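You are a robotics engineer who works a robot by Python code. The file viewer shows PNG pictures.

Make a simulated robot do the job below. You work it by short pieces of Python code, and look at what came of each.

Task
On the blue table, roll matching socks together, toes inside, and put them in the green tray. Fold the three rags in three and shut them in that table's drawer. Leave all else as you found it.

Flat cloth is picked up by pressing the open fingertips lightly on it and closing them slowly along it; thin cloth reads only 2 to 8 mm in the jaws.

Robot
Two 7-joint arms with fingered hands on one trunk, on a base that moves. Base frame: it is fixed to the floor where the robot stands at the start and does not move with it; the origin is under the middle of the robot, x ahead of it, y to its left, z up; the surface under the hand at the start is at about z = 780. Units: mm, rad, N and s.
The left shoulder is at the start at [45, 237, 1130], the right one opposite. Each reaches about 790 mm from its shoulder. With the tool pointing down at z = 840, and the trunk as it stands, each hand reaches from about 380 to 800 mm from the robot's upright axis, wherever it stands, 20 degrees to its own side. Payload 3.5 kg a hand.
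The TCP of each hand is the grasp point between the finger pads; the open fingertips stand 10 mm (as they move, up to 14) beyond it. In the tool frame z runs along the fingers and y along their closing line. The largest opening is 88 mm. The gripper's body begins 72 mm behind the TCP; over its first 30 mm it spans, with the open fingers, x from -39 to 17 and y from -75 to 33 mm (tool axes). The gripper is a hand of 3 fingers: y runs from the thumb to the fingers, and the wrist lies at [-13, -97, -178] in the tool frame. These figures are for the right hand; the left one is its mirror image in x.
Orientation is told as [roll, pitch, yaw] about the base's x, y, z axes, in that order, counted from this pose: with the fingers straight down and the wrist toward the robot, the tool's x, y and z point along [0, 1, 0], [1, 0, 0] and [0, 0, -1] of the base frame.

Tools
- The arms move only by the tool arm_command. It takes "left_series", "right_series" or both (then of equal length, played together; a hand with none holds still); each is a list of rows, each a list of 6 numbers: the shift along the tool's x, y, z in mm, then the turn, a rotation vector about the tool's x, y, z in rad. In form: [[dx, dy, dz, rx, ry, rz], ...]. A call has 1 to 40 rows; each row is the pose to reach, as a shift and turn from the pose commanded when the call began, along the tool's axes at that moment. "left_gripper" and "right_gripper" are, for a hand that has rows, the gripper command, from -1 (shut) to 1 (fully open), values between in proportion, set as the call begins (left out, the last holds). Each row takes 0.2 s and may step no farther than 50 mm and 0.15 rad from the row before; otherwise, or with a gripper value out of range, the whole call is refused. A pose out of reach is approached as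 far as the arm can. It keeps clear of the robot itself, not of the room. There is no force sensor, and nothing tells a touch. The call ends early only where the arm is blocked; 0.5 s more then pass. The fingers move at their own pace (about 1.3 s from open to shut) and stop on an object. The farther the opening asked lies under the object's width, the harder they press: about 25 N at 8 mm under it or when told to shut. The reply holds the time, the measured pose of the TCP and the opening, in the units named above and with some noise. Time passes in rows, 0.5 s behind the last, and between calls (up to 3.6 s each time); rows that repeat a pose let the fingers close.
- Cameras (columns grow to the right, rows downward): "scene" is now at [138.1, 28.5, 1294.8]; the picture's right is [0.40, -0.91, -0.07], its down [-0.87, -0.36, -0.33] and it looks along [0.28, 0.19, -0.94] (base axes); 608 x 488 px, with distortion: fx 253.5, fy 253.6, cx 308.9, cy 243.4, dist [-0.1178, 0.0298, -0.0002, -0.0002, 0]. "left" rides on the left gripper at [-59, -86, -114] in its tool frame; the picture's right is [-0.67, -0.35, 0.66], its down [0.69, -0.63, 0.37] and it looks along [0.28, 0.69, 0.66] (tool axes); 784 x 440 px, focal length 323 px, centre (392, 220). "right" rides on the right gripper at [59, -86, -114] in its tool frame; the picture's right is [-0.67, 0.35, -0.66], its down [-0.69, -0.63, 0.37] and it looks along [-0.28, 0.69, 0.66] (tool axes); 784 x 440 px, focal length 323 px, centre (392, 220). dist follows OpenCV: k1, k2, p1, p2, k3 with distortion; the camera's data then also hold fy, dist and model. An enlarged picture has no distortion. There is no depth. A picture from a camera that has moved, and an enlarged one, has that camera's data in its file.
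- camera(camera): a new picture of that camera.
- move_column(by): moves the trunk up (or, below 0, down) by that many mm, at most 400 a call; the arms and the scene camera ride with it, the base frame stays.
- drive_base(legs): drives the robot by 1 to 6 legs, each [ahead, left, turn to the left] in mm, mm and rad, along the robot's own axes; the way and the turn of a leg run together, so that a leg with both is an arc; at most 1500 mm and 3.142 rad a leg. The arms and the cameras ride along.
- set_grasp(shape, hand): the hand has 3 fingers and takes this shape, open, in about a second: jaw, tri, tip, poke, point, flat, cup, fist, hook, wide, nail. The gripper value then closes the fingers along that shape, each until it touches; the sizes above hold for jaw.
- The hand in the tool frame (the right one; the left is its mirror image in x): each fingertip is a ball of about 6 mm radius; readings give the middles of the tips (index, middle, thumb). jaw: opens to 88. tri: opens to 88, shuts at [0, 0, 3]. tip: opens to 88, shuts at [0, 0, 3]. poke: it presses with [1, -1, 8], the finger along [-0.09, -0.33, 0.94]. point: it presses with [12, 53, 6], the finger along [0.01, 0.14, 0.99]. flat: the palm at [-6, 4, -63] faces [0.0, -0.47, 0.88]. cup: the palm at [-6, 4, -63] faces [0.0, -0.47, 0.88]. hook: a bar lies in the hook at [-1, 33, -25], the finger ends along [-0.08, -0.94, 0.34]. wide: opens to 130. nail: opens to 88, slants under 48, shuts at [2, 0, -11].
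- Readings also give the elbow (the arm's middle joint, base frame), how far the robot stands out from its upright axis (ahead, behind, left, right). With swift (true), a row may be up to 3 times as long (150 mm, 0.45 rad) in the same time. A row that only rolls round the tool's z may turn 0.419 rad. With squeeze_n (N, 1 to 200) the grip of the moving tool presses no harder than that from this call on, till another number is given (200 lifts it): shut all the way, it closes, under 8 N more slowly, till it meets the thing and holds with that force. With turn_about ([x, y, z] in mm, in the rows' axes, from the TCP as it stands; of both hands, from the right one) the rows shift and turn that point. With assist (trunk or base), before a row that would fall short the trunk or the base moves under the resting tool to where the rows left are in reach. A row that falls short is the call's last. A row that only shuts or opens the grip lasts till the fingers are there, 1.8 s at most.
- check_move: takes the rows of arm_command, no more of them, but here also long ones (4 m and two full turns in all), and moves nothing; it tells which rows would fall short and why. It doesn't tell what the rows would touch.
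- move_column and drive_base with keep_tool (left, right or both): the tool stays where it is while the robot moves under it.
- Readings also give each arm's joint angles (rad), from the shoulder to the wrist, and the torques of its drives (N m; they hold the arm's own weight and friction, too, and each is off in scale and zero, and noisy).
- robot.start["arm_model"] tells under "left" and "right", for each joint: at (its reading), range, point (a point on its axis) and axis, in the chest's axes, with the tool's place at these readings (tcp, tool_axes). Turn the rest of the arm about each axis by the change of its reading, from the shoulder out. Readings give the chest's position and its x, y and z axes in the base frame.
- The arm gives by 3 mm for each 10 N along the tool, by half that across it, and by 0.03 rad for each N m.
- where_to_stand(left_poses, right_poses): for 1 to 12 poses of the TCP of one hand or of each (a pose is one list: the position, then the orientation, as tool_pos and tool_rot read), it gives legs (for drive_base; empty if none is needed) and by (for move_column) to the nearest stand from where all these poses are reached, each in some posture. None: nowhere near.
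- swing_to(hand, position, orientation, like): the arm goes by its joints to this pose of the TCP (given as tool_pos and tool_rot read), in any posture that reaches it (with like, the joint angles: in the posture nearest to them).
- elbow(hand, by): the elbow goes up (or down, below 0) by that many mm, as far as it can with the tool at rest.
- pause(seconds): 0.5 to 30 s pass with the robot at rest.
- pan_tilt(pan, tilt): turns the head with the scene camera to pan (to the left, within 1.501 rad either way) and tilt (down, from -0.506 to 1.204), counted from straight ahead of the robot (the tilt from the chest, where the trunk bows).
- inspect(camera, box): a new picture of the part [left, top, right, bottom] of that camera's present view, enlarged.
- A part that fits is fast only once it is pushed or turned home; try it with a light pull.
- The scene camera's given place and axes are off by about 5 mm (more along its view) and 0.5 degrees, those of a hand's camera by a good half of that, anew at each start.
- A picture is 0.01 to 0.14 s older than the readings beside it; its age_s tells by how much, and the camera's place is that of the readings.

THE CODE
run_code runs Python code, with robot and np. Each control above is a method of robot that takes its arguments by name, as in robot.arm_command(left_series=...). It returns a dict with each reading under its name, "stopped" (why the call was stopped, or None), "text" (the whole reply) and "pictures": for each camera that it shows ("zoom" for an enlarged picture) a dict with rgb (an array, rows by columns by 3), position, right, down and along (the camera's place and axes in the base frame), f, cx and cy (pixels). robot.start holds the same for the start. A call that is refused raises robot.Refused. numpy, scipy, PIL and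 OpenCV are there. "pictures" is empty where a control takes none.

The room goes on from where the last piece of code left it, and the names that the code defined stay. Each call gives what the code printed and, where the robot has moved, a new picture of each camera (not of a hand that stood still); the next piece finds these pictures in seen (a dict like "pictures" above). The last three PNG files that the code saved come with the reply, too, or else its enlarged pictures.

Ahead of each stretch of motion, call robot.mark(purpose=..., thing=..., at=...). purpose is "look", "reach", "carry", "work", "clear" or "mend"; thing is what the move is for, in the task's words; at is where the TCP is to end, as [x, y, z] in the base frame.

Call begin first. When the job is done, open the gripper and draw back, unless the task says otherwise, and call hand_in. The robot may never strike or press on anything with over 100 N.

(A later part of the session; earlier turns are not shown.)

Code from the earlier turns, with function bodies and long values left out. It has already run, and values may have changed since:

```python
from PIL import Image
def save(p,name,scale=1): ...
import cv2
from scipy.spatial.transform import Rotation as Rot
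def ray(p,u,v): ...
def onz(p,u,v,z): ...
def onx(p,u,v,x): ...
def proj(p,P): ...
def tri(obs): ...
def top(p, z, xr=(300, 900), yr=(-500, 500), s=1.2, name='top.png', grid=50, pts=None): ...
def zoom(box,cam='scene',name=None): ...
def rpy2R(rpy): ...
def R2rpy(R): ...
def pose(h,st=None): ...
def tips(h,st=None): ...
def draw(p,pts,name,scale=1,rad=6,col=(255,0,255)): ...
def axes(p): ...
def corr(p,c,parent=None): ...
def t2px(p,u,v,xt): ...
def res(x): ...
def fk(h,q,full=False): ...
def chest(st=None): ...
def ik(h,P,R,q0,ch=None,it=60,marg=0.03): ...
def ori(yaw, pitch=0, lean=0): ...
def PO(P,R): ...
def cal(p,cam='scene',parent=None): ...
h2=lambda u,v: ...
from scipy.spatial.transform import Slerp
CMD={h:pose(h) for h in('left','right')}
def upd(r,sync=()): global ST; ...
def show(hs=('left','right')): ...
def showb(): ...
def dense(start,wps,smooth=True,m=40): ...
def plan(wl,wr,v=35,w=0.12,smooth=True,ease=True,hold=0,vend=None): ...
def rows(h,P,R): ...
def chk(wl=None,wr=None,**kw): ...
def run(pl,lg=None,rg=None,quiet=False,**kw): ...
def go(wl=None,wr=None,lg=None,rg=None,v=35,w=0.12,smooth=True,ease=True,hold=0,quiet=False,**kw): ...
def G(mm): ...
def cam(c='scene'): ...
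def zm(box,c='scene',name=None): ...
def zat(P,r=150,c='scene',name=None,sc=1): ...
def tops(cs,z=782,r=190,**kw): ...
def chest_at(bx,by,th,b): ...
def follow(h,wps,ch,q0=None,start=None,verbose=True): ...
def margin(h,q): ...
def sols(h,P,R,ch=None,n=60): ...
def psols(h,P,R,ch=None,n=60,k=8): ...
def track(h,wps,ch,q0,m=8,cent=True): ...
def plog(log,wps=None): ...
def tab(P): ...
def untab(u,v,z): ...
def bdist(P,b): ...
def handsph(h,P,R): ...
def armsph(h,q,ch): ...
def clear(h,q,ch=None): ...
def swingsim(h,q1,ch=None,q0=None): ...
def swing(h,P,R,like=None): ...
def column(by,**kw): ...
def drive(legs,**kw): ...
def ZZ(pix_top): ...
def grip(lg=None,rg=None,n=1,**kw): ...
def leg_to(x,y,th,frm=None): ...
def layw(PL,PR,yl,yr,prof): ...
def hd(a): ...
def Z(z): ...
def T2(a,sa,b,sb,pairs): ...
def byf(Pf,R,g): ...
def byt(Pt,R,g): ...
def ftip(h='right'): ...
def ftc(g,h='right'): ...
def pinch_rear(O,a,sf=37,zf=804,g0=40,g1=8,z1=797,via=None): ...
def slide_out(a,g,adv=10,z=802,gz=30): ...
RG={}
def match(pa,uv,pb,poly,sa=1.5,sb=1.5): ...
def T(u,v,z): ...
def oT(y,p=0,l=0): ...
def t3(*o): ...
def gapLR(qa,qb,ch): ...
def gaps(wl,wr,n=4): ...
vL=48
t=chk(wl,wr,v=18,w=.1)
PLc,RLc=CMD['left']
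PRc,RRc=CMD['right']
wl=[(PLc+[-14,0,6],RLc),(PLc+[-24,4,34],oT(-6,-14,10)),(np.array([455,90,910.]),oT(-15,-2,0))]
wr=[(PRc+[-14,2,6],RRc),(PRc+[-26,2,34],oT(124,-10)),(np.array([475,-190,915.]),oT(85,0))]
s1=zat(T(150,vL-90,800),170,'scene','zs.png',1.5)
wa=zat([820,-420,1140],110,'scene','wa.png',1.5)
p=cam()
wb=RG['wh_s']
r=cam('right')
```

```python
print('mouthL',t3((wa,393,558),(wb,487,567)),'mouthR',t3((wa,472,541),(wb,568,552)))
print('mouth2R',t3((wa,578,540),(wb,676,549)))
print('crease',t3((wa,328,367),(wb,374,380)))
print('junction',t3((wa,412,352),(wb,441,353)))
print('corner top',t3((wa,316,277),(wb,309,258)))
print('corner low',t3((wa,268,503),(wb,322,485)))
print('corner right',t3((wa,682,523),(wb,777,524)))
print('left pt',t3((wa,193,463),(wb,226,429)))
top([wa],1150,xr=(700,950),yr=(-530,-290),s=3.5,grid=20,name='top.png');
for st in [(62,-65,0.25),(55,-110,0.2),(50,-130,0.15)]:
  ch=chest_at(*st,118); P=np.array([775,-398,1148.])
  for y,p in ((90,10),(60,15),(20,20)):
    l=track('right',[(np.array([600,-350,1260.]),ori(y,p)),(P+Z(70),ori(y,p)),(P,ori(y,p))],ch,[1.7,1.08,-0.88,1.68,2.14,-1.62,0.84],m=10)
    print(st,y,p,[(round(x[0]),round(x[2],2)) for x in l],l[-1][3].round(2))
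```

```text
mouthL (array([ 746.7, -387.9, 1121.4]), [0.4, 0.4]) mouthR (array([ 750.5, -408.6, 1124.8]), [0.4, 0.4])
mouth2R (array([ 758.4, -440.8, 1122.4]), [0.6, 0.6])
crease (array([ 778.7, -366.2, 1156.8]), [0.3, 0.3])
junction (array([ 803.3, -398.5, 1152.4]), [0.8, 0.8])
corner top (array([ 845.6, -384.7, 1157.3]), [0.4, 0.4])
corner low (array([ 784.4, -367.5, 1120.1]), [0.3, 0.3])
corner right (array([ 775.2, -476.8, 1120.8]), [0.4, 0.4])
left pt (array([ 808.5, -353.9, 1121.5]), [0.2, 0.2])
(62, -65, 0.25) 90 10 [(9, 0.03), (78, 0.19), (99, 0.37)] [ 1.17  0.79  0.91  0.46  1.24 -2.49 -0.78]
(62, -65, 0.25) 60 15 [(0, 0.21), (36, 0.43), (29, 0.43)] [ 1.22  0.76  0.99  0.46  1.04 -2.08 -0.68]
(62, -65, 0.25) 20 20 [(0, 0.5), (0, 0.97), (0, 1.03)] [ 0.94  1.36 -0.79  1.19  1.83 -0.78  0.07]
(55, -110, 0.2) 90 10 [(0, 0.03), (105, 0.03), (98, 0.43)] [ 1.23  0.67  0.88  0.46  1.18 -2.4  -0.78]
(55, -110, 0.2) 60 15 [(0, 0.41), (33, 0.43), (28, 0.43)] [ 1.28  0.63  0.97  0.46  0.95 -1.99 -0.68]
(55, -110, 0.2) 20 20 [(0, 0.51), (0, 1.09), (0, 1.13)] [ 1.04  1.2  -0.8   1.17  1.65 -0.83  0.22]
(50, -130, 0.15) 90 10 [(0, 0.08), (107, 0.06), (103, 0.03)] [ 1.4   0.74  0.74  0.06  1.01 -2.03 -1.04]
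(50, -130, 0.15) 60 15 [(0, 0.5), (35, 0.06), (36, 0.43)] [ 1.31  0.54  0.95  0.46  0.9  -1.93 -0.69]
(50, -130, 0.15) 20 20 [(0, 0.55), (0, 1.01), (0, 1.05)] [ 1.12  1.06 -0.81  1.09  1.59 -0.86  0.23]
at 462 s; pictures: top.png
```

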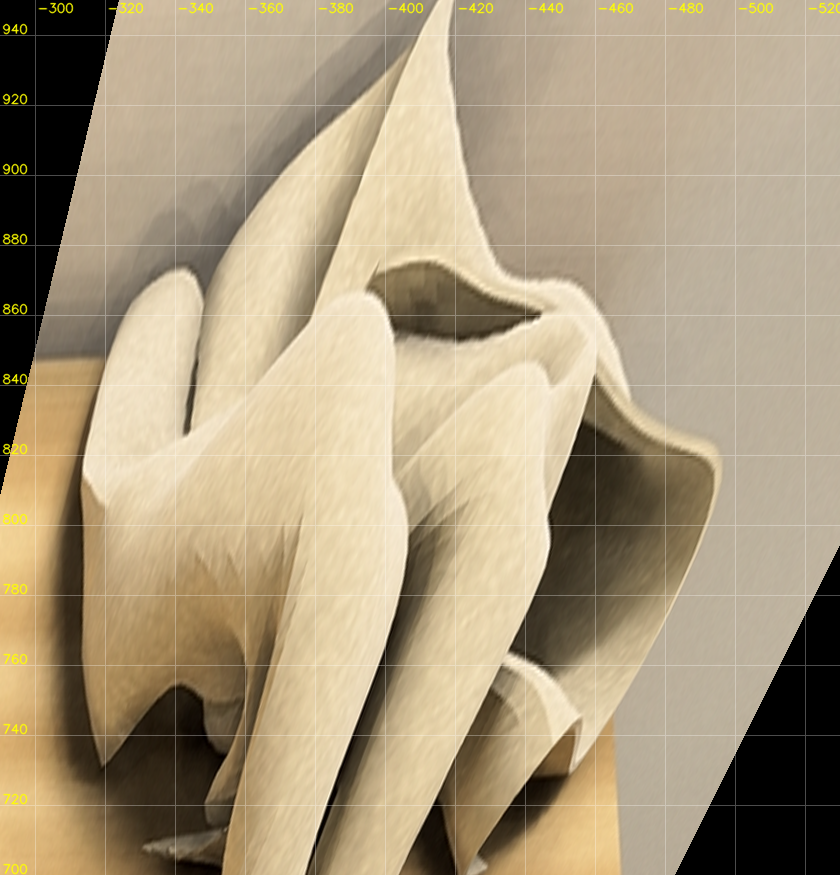

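```python
hb=[(309,258),(390,260),(480,278),(545,290),(600,310),(700,333),(770,342),(805,380),(817,430),(808,472)]
for uv in [(400,278),(490,293),(560,308),(610,327),(660,342),(720,348),(750,372),(760,410),(752,445),(731,479)]: print(uv,match(wa,uv,wb,hb))
print('inner',t3((wa,712,457),(wb,800,468)))
for st in [(55,-125,0.17),(50,-130,0.12)]:
  ch=chest_at(*st,118); P=np.array([812,-470,1150.])
  for y,p in ((0,45),(-15,45),(-15,55)):
    R=ori(y,p); l=track('right',[(np.array([600,-400,1260.]),R),(P-R[:,2]*60,R),(P,R)],ch,[1.7,1.08,-0.88,1.68,2.14,-1.62,0.84],m=10)
    print(st,y,p,[(round(x[0]),round(x[2],2)) for x in l],l[-1][3].round(2),clear('right',l[-1][3],ch))
```

```text
(400, 278) (array([ 841.4, -406.5, 1159.1]), 0.0, array([402., 262.]))
(490, 293) (array([ 834.4, -429.4, 1158. ]), 0.0, array([502., 282.]))
(560, 308) (array([ 823. , -444.1, 1158.2]), 0.0, array([585., 304.]))
(610, 327) (array([ 826.8, -462.3, 1152.5]), 0.1, array([638., 319.]))
(660, 342) (array([ 828. , -478.8, 1148.6]), 0.0, array([693., 331.]))
(720, 348) (array([ 824.3, -493.7, 1148.6]), 0.0, array([760., 341.]))
(750, 372) (array([ 803.6, -491.6, 1149.3]), 0.5, array([804., 379.]))
(760, 410) (array([ 843. , -526.1, 1126.4]), 0.0, array([805., 380.]))
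(752, 445) (array([ 820.4, -514.3, 1125.1]), 0.0, array([816., 425.]))
(731, 479) (array([1033.1, -654.4, 1036.1]), 0.0, array([710., 334.]))
inner (array([ 775.5, -475.8, 1138. ]), [0.0, 0.0])
(55, -125, 0.17) 0 45 [(0, 0.22), (0, 1.02), (0, 1.19)] [ 0.95  1.18 -0.91  1.22  0.26 -0.45  1.45] {'table': 361, 'shelf': 21, 'tray': 554, 'wall': 125, 'obox': 875}
(55, -125, 0.17) -15 45 [(0, 0.2), (0, 0.97), (0, 1.2)] [ 1.08  1.15 -1.09  1.28  0.28 -0.89  1.8 ] {'table': 361, 'shelf': 21, 'tray': 520, 'wall': 124, 'obox': 842}
(55, -125, 0.17) -15 55 [(0, 0.16), (0, 0.92), (0, 0.96)] [ 0.99  1.12 -1.04  1.29 -0.05 -0.93  2.04] {'table': 334, 'shelf': -1, 'tray': 520, 'wall': 125, 'obox': 838}
(50, -130, 0.12) 0 45 [(0, 0.28), (0, 1.1), (0, 1.09)] [ 1.02  1.07 -0.92  1.13  0.3  -0.42  1.35] {'table': 361, 'shelf': 21, 'tray': 554, 'wall': 125, 'obox': 875}
(50, -130, 0.12) -15 45 [(0, 0.26), (0, 1.05), (0, 1.14)] [ 1.14  1.04 -1.11  1.17  0.27 -0.85  1.76] {'table': 361, 'shelf': 21, 'tray': 520, 'wall': 125, 'obox': 842}
(50, -130, 0.12) -15 55 [(0, 0.23), (0, 1.0), (0, 0.99)] [ 1.05  1.01 -1.07  1.19 -0.08 -0.88  2.02] {'table': 334, 'shelf': -1, 'tray': 520, 'wall': 125, 'obox': 838}
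at 462 s; pictures: none, as the robot has not moved
```

```python
robot.mark(purpose='reach',thing='white rag',at=[842,-483,1147])
column(72)
drive([leg_to(52,-128,0.14)])
RW=ori(-8,44); PW=np.array([841,-483,1147.])
wr=[(np.array([575,-320,1090.]),ori(62,10)),(np.array([620,-410,1200.]),ori(30,24)),(np.array([720,-465,1228.]),ori(2,38)),(PW-RW[:,2]*62,RW)]
wl=[(np.array([500,40,1020.]),ori(-20,0,5)),(np.array([490,20,1050.]),ori(-35,0,10)),(np.array([480,0,1070.]),ori(-50,0,18)),(np.array([475,-20,1075.]),ori(-62,0,25))]
t=chk(wl,wr,v=40)
if 'short' not in t:
    go(wl,wr,lg=G(36),rg=G(28),v=40)
    b=zat(PW,60,'right','zr.png',1.5); a=zat(PW,70,'scene','zs.png',1.5)
```

```text
base [-14.3, -54.8, 0.043] chest [-24.1, -52.3, 1244.4] 3.0 travel [-319.0, 135.0] out [540.0, 260.0, 480.0, 510.0] head [0.0, 0.749] t 463.4
left [455.8  89.9 979.5] rpy [ -0.   2. -13.] err [0. 0. 0.] [0. 0. 0.] gap 54.5 elbow [248.0, 381.0, 1202.0] q [ 1.16  0.96 -1.25  2.01  1.17 -1.37  1.56]
right [ 475.1 -189.8  985.5] rpy [ 0. -0. 88.] err [0. 0. 0.] [0. 0. 0.] gap 52.8 elbow [261.0, -472.0, 1157.0] q [ 0.94  0.93 -0.84  1.6   2.1  -1.37 -0.44]
base [52.0, -126.2, 0.138] chest [42.8, -129.0, 1244.2] 3.1 travel [-319.0, 135.0] out [540.0, 260.0, 480.0, 510.0] head [0.0, 0.749] t 465.1
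left [505.9  58.1 980.8] rpy [ 0.  2. -7.] err [0. 0. 0.] [0. 0. 0.] gap 54.5 elbow [270.0, 330.0, 1203.0] q [ 1.16  0.97 -1.25  2.02  1.17 -1.38  1.56]
right [ 551.6 -218.7  985.2] rpy [ 0. -0. 93.] err [0. 0. 0.] [0. 0. 0.] gap 52.8 elbow [363.0, -519.0, 1158.0] q [ 0.94  0.94 -0.84  1.61  2.1  -1.37 -0.43]
18 rows: every row is in reach
left fingertips at the last pose, as now bent (base frame): [[487.0, -49.0, 1070.0], [498.0, -43.0, 1077.0], [459.0, 12.0, 1073.0]]
right fingertips at the last pose, as now bent (base frame): [[823.0, -474.0, 1214.0], [821.0, -488.0, 1214.0], [774.0, -473.0, 1168.0]]
left [ 474.7  -18.6 1074.9] rpy [ 25.  -0. -62.] err [-0.3  1.4 -0.1] [-0.003  0.002  0.   ] gap 35.6 elbow [291.0, 314.0, 1251.0] q [ 1.36  0.96 -1.22  2.21  1.26 -1.25  0.68]
right [ 796.9 -476.2 1192.4] rpy [  0. -44.  -8.] err [-1.5  0.8  0.8] [-0.    -0.002 -0.   ] gap 28.4 elbow [339.0, -560.0, 1186.0] q [ 0.88  1.09 -0.48  1.4   0.5  -0.85  1.17]
at 470 s; pictures: scene, right, left, zr.png, zs.png
```

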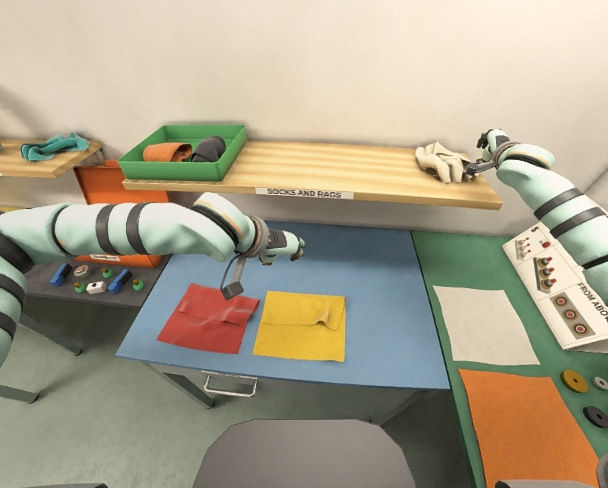

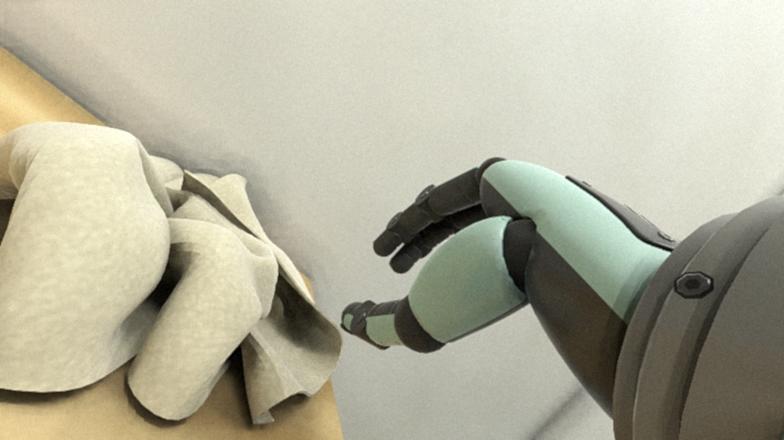

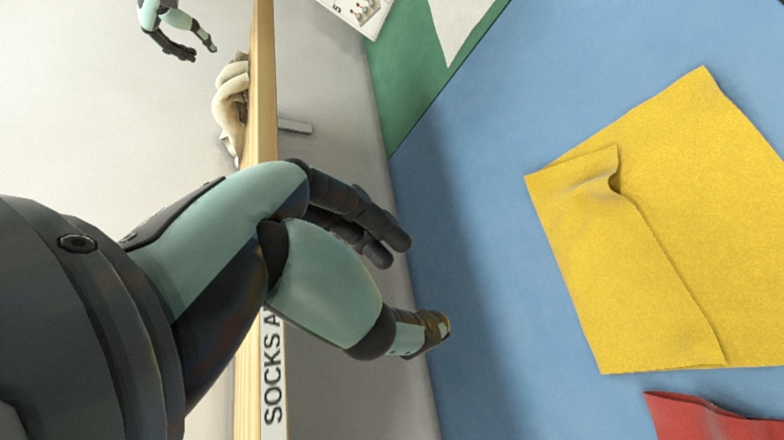

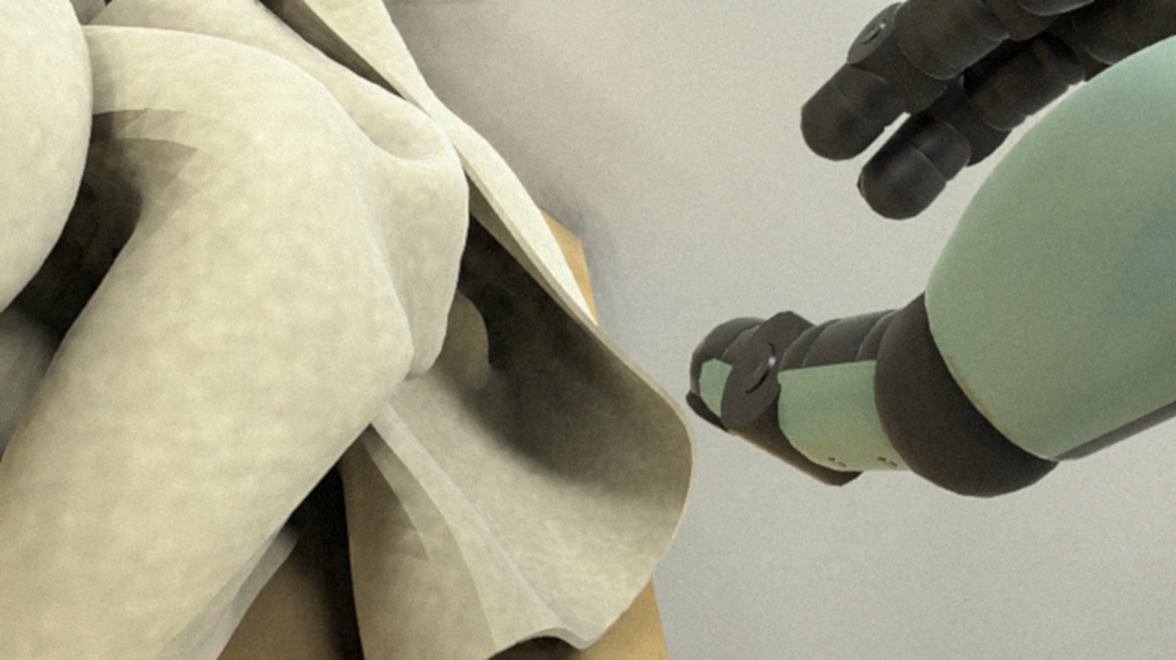

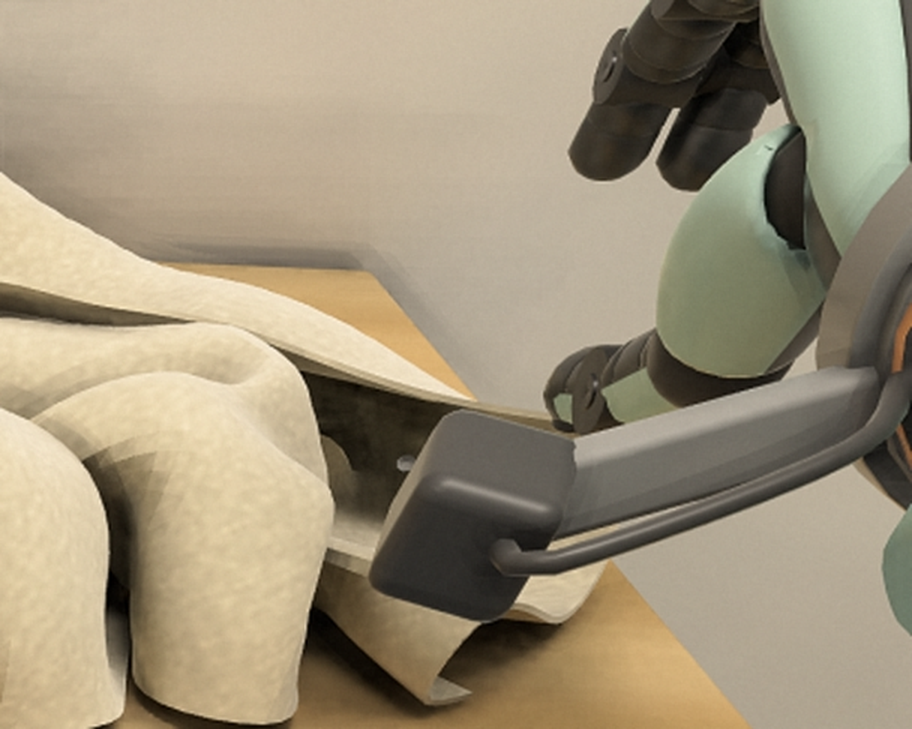

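```python
ha=[(490,293),(560,308),(610,327),(660,342),(720,348),(750,372),(760,410),(752,445),(731,479)]
for uv in [(470,180),(530,262),(600,330),(640,368),(675,405),(693,460),(680,530),(640,595),(585,645)]: print(uv,match(b,uv,wa,ha))
im=np.array(Image.open('zr.png')).copy()
for d in range(0,62,10):
    for c,o in (((255,0,0),[0,-20.5,2]),((0,0,255),[5,20.5,3]),((0,160,255),[-9,20.5,3])):
        X=PW+RW@(np.array(o)-[0,0,d]); cv2.circle(im,tuple(int(x) for x in proj(b,X)*1.5),5,c,-1)
Image.fromarray(im).save('zr2.png'); print(PW+RW@np.array([0,-20.5,2]))
```

```text
(470, 180) (array([ 866.1, -456.1, 1146.6]), 0.0, array([521., 300.]))
(530, 262) (array([ 852.8, -470.6, 1146.1]), 0.0, array([589., 319.]))
(600, 330) (array([ 880.4, -503. , 1133.2]), 0.1, array([638., 335.]))
(640, 368) (array([ 887.8, -520.2, 1128.8]), 0.0, array([677., 344.]))
(675, 405) (array([ 871.9, -523.8, 1133.1]), 0.0, array([720., 348.]))
(693, 460) (array([ 868.1, -534.3, 1127.4]), 0.0, array([751., 375.]))
(680, 530) (array([ 839.7, -524.1, 1127.6]), 0.1, array([760., 410.]))
(640, 595) (array([ 774.8, -480.2, 1151.4]), 0.0, array([759., 405.]))
(585, 645) (array([ 735.6, -450.9, 1169.2]), 0.0, array([754., 386.]))
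[ 827.773 -481.141 1131.321]
at 470 s; pictures: zr2.png
```

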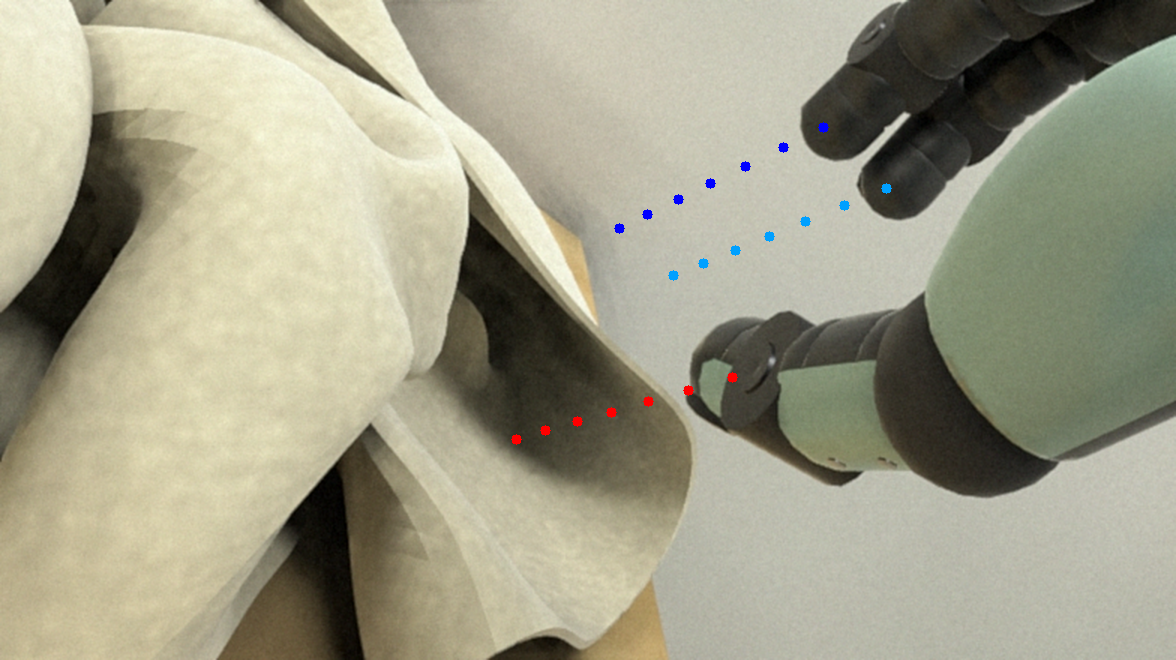

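```python
for uv in [(470,180),(530,262),(600,330),(640,368),(675,405),(693,460),(680,530),(640,595),(585,645)]: print(uv,match(b,uv,wb,hb))
for X in ([826.8,-462.3,1152.5],[828,-478.8,1148.6],[824.3,-493.7,1148.6],[775.5,-475.8,1138],[758.4,-440.8,1122.4]): print((proj(b,X)*1.5).round())
print(b['position'],a['position'],wa['position'],wb['position'])
print('lowfold',t3((wa,731,479),(b,585,645),(a,556,622)), 'inner',t3((wa,712,457),(b,545,635),(wb,800,468)))
```

```text
(470, 180) (array([ 778.3, -431.3, 1177. ]), 0.0, array([669., 326.]))
(530, 262) (array([ 788.7, -446.2, 1170. ]), 0.0, array([693., 331.]))
(600, 330) (array([ 789.5, -459.1, 1168.2]), 0.0, array([741., 338.]))
(640, 368) (array([ 790.2, -467.1, 1167.1]), 0.0, array([770., 342.]))
(675, 405) (array([ 814.4, -488.4, 1155. ]), 1.3, array([770., 342.]))
(693, 460) (array([ 863.4, -530.4, 1128.2]), 1.4, array([770., 342.]))
(680, 530) (array([1333.5, -879.1,  877. ]), 0.0, array([655., 323.]))
(640, 595) (array([ 816.2, -510.9, 1127. ]), 0.0, array([816., 427.]))
(585, 645) (array([ 795.8, -495.4, 1128.8]), 0.0, array([811., 459.]))
[522. 283.]
[583. 355.]
[653. 416.]
[528. 655.]
[108. 765.]
[ 666.067 -399.534 1215.742] [ 151.004 -117.228 1458.588] [ 120.325  -50.356 1378.181] [ 112.951  113.363 1538.108]
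lowfold (array([ 806.3, -503.5, 1120.8]), [0.9, 0.9, 1.3]) inner (array([ 781.2, -479.8, 1135.9]), [0.3, 1.1, 1.2])
at 470 s; pictures: none, as the robot has not moved
```

```python
off=-RW@np.array([0,-20.5,2])
wr=[(np.array(p)+off,RW) for p in ([799,-484,1150],[811,-485,1139],[828,-485,1134])]
robot.mark(purpose='reach',thing='white rag',at=wr[-1][0].tolist())
go(wr=wr,v=14)
b=zat(wr[-1][0],60,'right','zr.png',1.5)
```

```text
right [ 839.1 -486.4 1151.1] rpy [  0. -44.  -8.] err [-2.1  0.5  1.4] [-0. -0. -0.] gap 28.4 elbow [363.0, -528.0, 1176.0] q [ 0.96  0.97 -0.54  1.1   0.38 -0.63  1.08]
at 471 s; pictures: scene, right, zr.png
```

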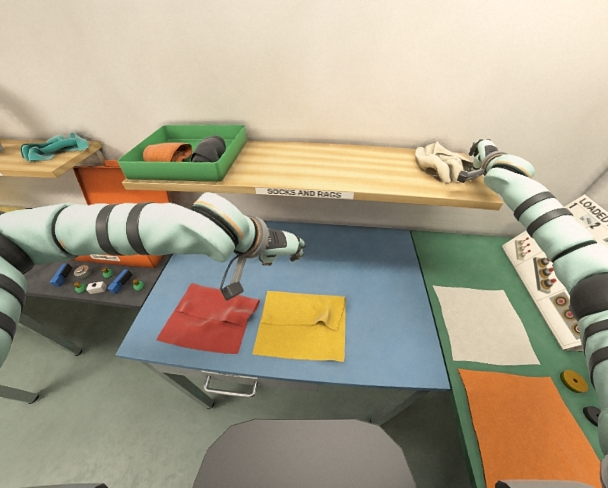

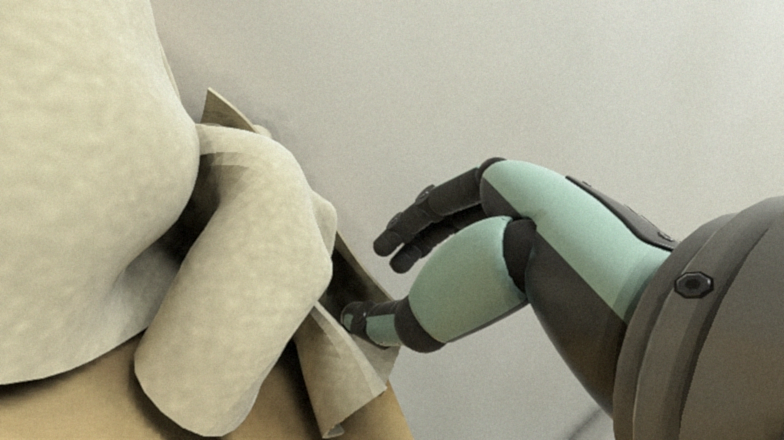

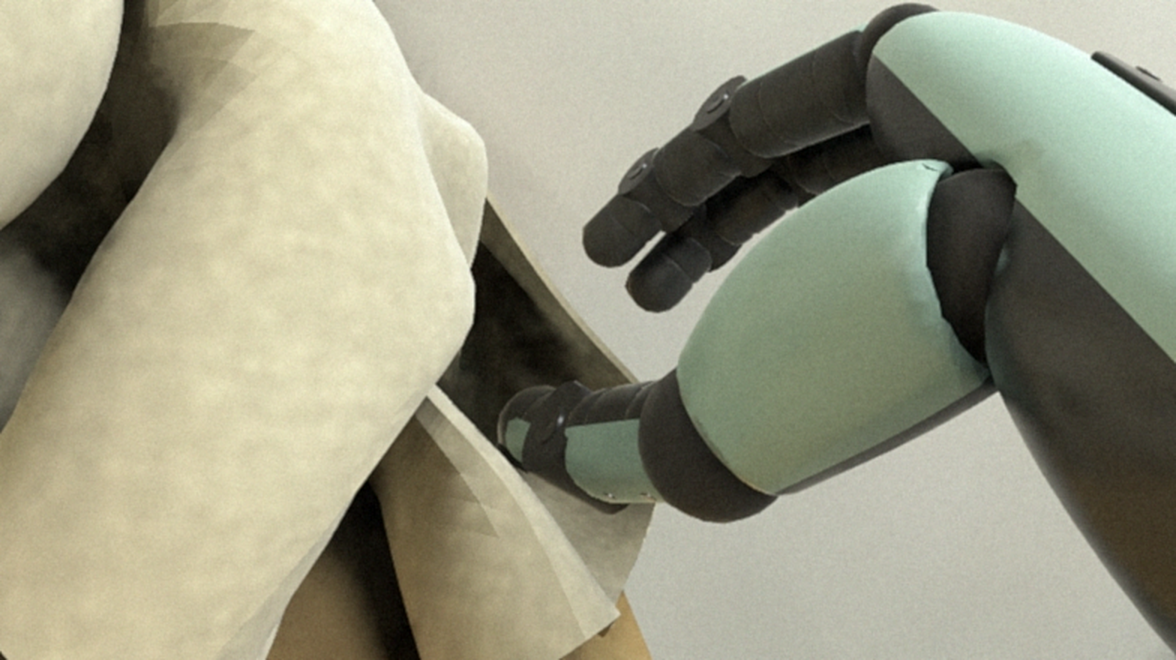

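```python
P,R=CMD['right']; P1=P+[7,0,-1]
robot.mark(purpose='work',thing='white rag',at=P1.tolist())
go(wr=[(P1,R)],v=10,quiet=True); grip(rg=-1,squeeze_n=20)
b=zat(P1,60,'right','zr.png',1.5)
```

```text
right [ 846.6 -485.9 1150. ] rpy [  0. -44.  -8.] err [-1.6  1.   1.3] [-0.    -0.     0.002] gap 0.0 elbow [369.0, -521.0, 1178.0] q [ 0.98  0.95 -0.55  1.04  0.38 -0.6   1.06]
dt 1.9
at 474 s; pictures: scene, right, zr.png
```

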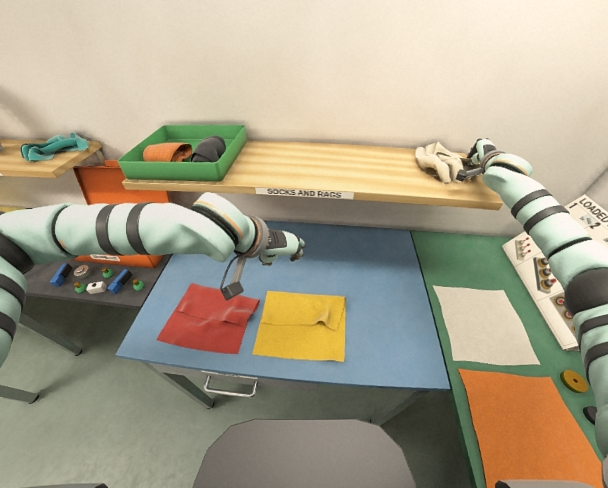

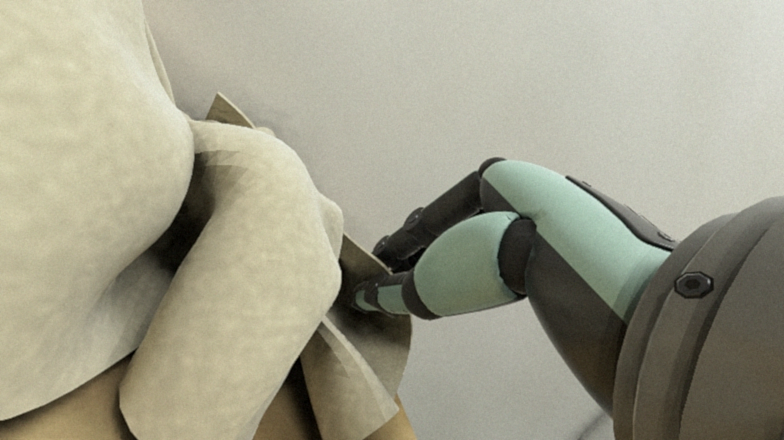

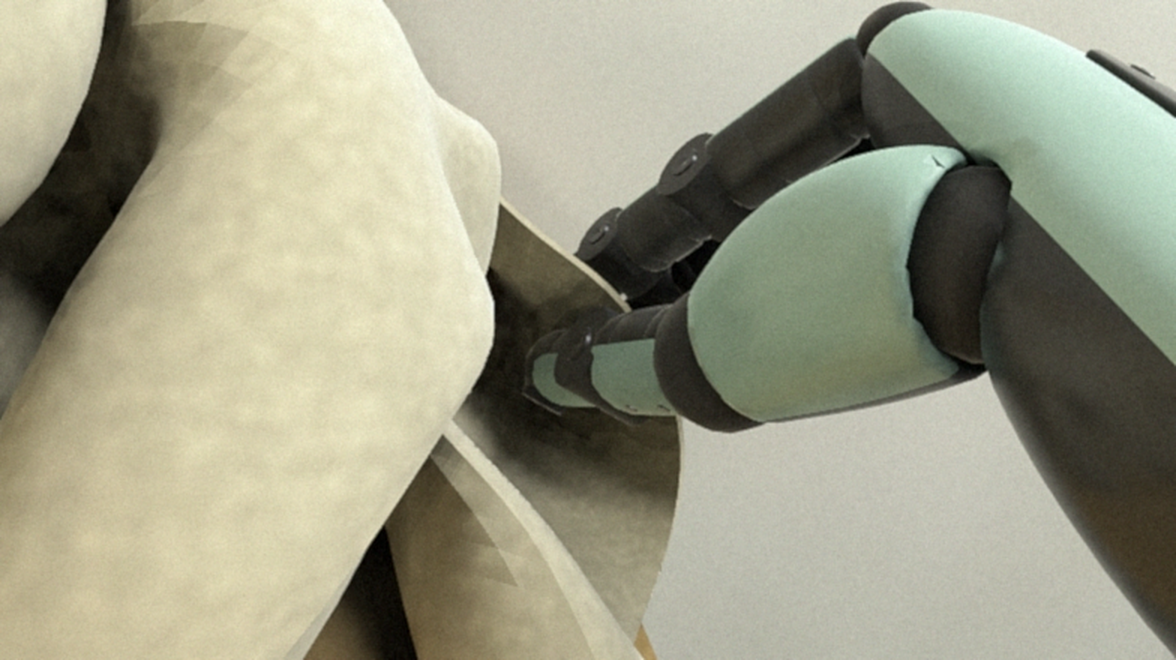

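```python
wr=[(P1+[-18,6,55],ori(-6,38)),(np.array([765,-425,1300.]),ori(2,26)),(np.array([660,-330,1345.]),ori(10,14)),(np.array([575,-235,1300.]),ori(16,5))]
t=chk(None,wr,v=28)
if 'short' not in t:
    robot.mark(purpose='carry',thing='white rag',at=wr[-1][0].tolist())
    go(wr=wr,v=28,hold=1)
```

```text
18 rows: every row is in reach
right fingertips at the last pose, as now bent (base frame): [[575.0, -227.0, 1297.0], [578.0, -241.0, 1296.0], [565.0, -236.0, 1296.0]]
right [ 573.2 -232.7 1300.6] rpy [ 0. -5. 16.] err [-1.8  2.3  0.6] [ 0.002 -0.006 -0.003] gap 0.0 elbow [369.0, -517.0, 1346.0] q [ 1.64  1.17 -0.87  1.84  1.95 -1.87  1.49]
at 478 s; pictures: scene, right
```

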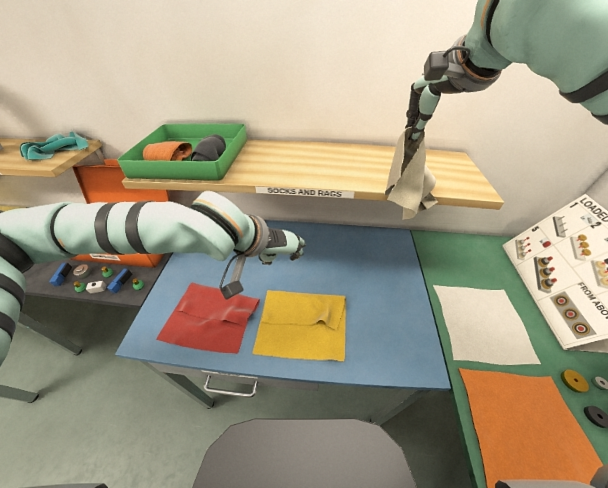

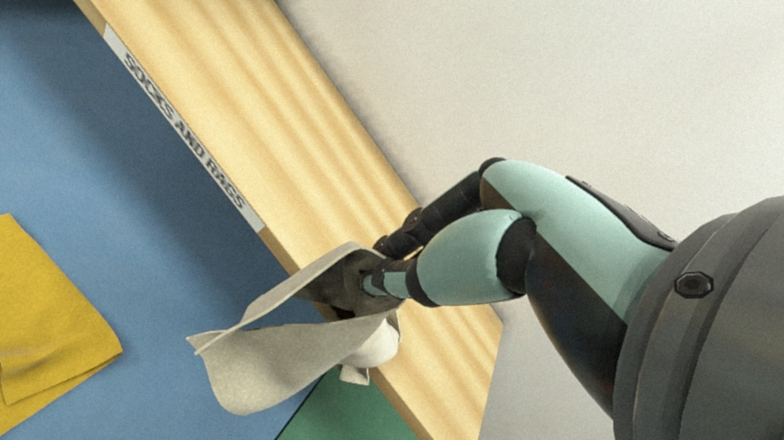

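```python
s1=zat([575,-235,1130],210,'scene','zs.png',1.5)
l1=zm([100,0,490,230],'left'); save(l1,'zl.png',1.5); r1=cam('right')
```

```text
at 479 s; pictures: zs.png, zl.png
```

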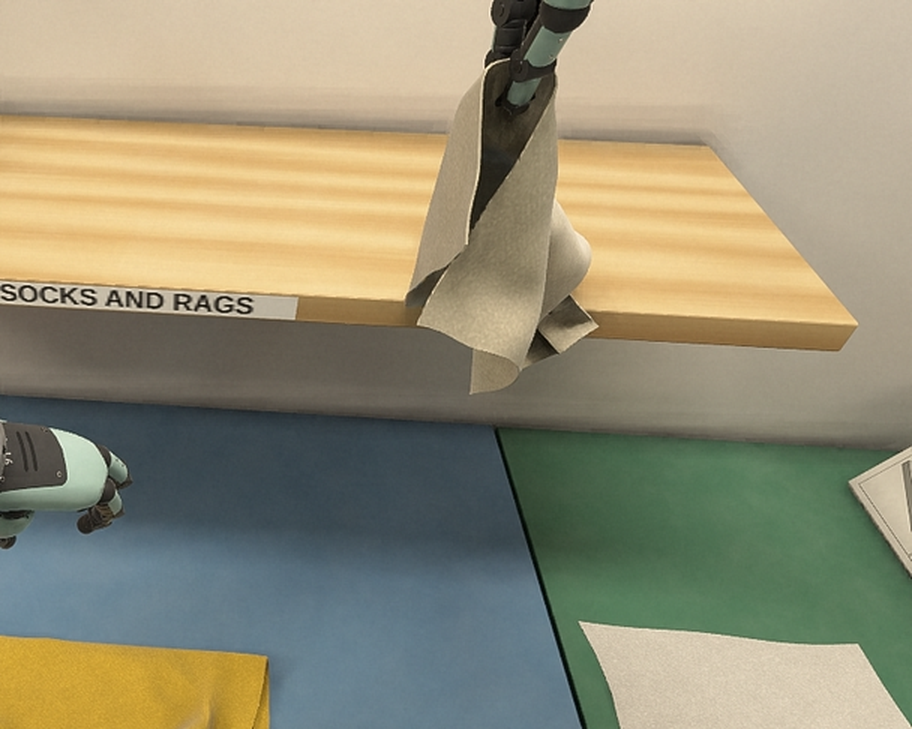

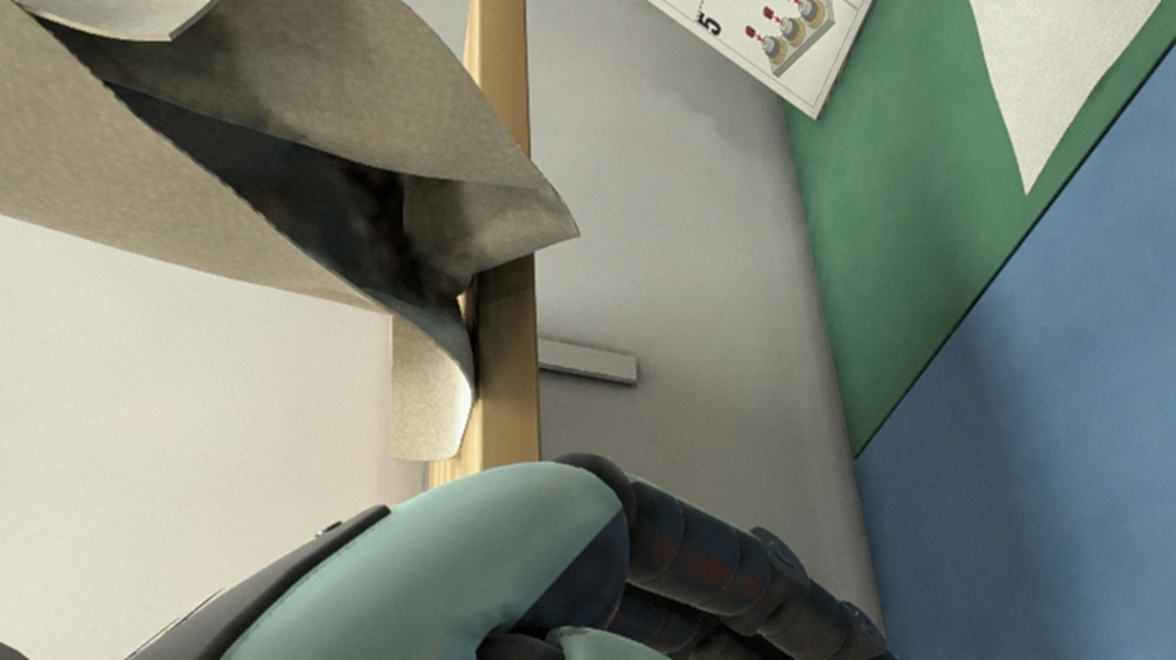

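```python
wr=[(np.array([545,-215,1325.]),ori(17,5)),(np.array([520,-195,1290.]),ori(20,4))]
wl=[(np.array([470,-25,1110.]),ori(-35,0,-12)),(np.array([470,-45,1170.]),ori(-10,0,-50))]
print(gaps(wl,wr)[0]); t=chk(wl,wr,v=20,w=.13)
if 'short' not in t:
    robot.mark(purpose='reach',thing='corner of the white rag',at=wl[-1][0].tolist())
    go(wl,wr,v=20,w=.13)
```

```text
[220, 217, 216, 214, 214, 215, 214, 205, 195, 184, 174, 168]
14 rows: every row is in reach
left fingertips at the last pose, as now bent (base frame): [[492.0, -54.0, 1172.0], [494.0, -44.0, 1162.0], [444.0, -41.0, 1169.0]]
right fingertips at the last pose, as now bent (base frame): [[521.0, -186.0, 1287.0], [521.0, -203.0, 1287.0], [517.0, -192.0, 1288.0]]
left [ 469.3  -43.3 1170.1] rpy [-50.   0. -10.] err [-0.7  1.7  0.1] [ 0.001  0.005 -0.001] gap 35.6 elbow [245.0, 357.0, 1246.0] q [ 1.22  1.13 -0.97  2.14  1.6  -0.77  1.53]
right [ 518.2 -192.8 1290.4] rpy [-0. -4. 20.] err [-1.8  2.2  0.4] [-0.002  0.001 -0.   ] gap 0.0 elbow [371.0, -506.0, 1360.0] q [ 1.71  1.15 -0.92  2.    2.03 -1.89  1.65]
at 483 s; pictures: scene, right, left
```

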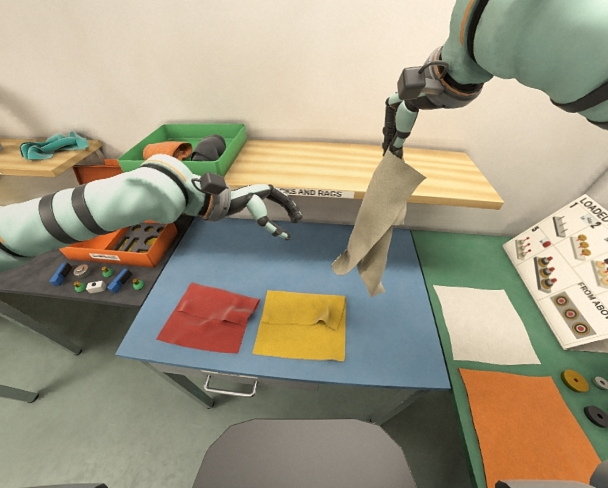

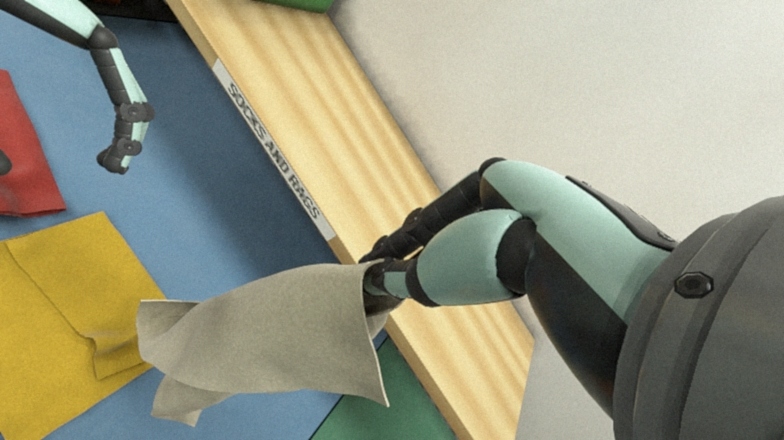

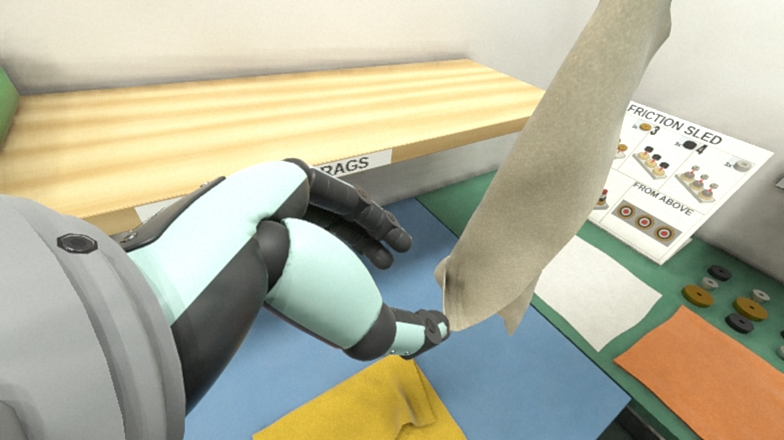

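```python
s1=zat([520,-195,1130],200,'scene','zs.png',1.5)
l1=zat([490,-185,1150],110,'left','zl.png',1.5); r1=zat([490,-185,1150],110,'right','zr.png',1.5)
```

```text
at 486 s; pictures: zs.png, zl.png, zr.png
```

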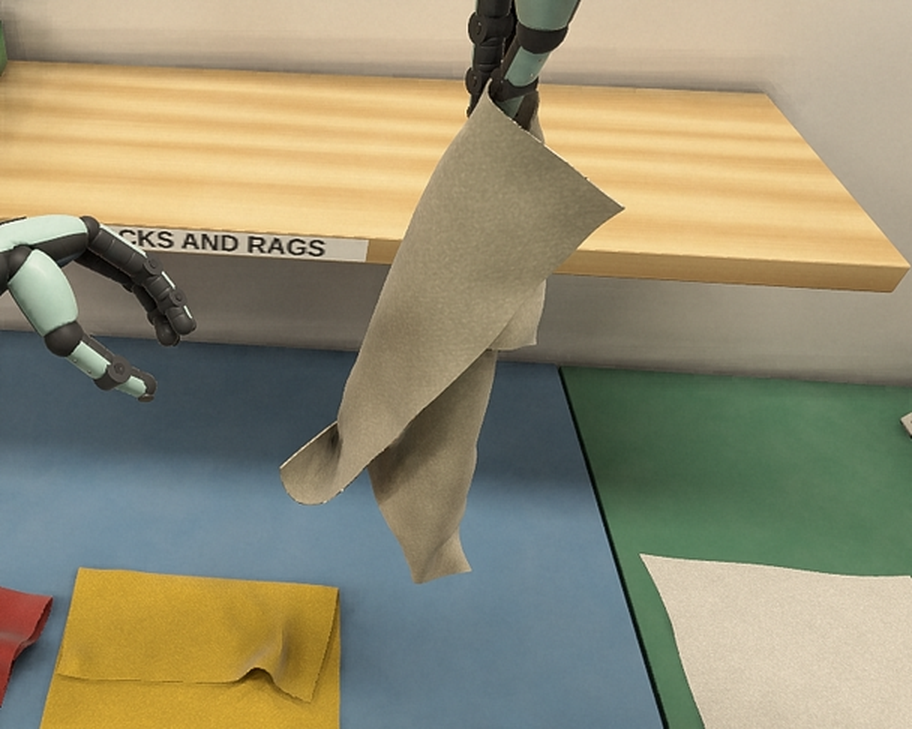

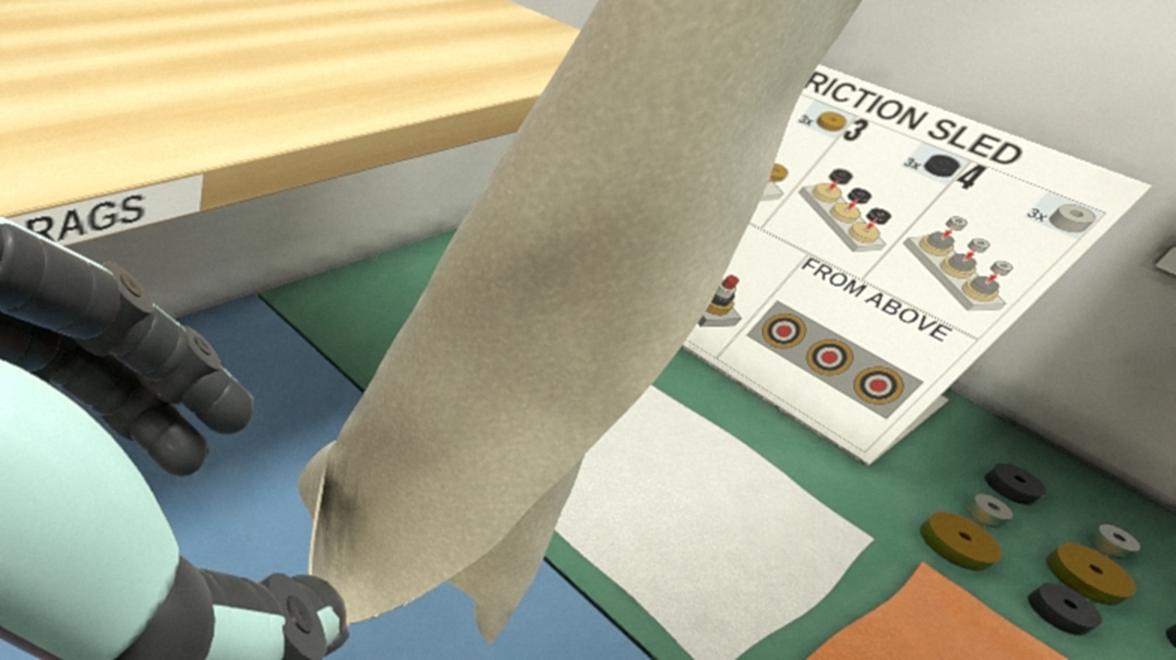

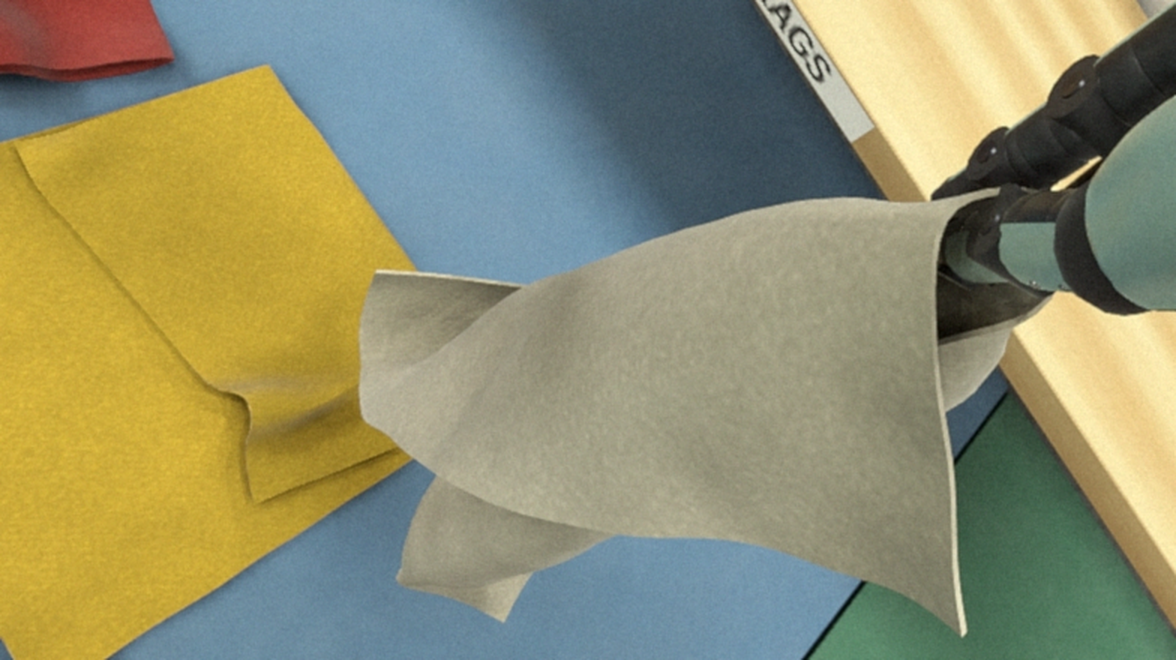

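```python
Q1=t3((s1,624,208),(r1,964,636)); Q2=t3((s1,280,466),(r1,375,271)); Q3=t3((s1,470,571),(r1,505,621)); print(Q1,Q2,Q3,t3((s1,470,571),(l1,490,642)))
hs=[(624,208),(585,238),(545,280),(505,330),(450,385),(390,445),(345,490),(315,504),(290,495),(280,466)]
pts=[Q1[0]]
for uv in [(900,590),(800,552),(700,538),(600,535),(520,512),(440,475),(370,425),(358,370),(360,320)]:
    m=match(r1,uv,s1,hs); print(uv,m); pts.append(m[0])
pts.append(Q2[0]); pts=np.array(pts); print('len',np.linalg.norm(np.diff(pts,axis=0),axis=1).sum())
print('edge2',t3((s1,336,421),(r1,520,285)))
PRp=pose('right')[0]; print([round(np.linalg.norm(q[0]-PRp)) for q in (Q1,Q2,Q3)])
```

```text
(array([ 494.3, -251.8, 1258. ]), [0.3, 0.3]) (array([ 503.7, -112.7, 1052.1]), [0.3, 0.3]) (array([ 500.7, -249.3,  966.8]), [0.4, 0.4]) (array([ 494.5, -241.4,  952.1]), [16.8, 16.8])
(900, 590) (array([ 496.9, -243.5, 1242.9]), 0.1, array([592., 233.]))
(800, 552) (array([ 495.9, -231.6, 1218.5]), 0.1, array([549., 276.]))
(700, 538) (array([ 489.3, -220.2, 1196.7]), 0.1, array([515., 318.]))
(600, 535) (array([ 477.1, -207.7, 1185.7]), 0.2, array([486., 349.]))
(520, 512) (array([ 472.6, -195.3, 1165.1]), 0.1, array([452., 383.]))
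(440, 475) (array([ 470.8, -179.6, 1134.6]), 0.1, array([411., 424.]))
(370, 425) (array([ 475.2, -158.2, 1081.9]), 0.1, array([357., 478.]))
(358, 370) (array([ 488.9, -138.7, 1038.1]), 0.0, array([318., 503.]))
(360, 320) (array([ 498.3, -123. , 1030.2]), 0.0, array([293., 496.]))
len 301.15715707859397
edge2 (array([ 531.3, -143.4, 1070.6]), [1.8, 1.8])
[71, 252, 329]
at 486 s; pictures: none, as the robot has not moved
```

```python
def frame(z,y):
    z=np.array(z,float); z/=np.linalg.norm(z); y=np.array(y,float); y-=z*(y@z); y/=np.linalg.norm(y); return np.stack([np.cross(y,z),y,z],1)
RL=frame([0.0,-0.88,-0.47],[0.76,0.27,-0.58]); PT=np.array([510,-129,1045.]); zt=RL[:,2]
wl=[(PT-80*zt+[-10,0,15],Slerp([0,1],Rot.from_matrix([CMD['left'][1],RL]))(0.8).as_matrix()),(PT-45*zt,RL)]
t=chk(wl,None,v=24)
if 'short' not in t:
    robot.mark(purpose='reach',thing='corner of the white rag',at=PT.tolist())
    go(wl,None,lg=G(30),v=24)
    l3=zat(PT,70,'left','zl.png',1.5); s3=zat(PT,70,'scene','zs.png',1.5); r3=zat(PT,70,'right','zr.png',1.5)
```

```text
9 rows: every row is in reach
left fingertips at the last pose, as now bent (base frame): [[531.0, -86.0, 1055.0], [522.0, -80.0, 1046.0], [490.0, -97.0, 1080.0]]
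left [ 509.3  -88.  1066.8] rpy [-55.  35.  21.] err [-0.7  1.3  0.6] [-0.003 -0.001 -0.003] gap 31.4 elbow [295.0, 301.0, 1197.0] q [ 1.2   0.84 -1.14  1.98  1.34 -1.03  2.56]
at 492 s; pictures: scene, left, zl.png, zs.png, zr.png
```

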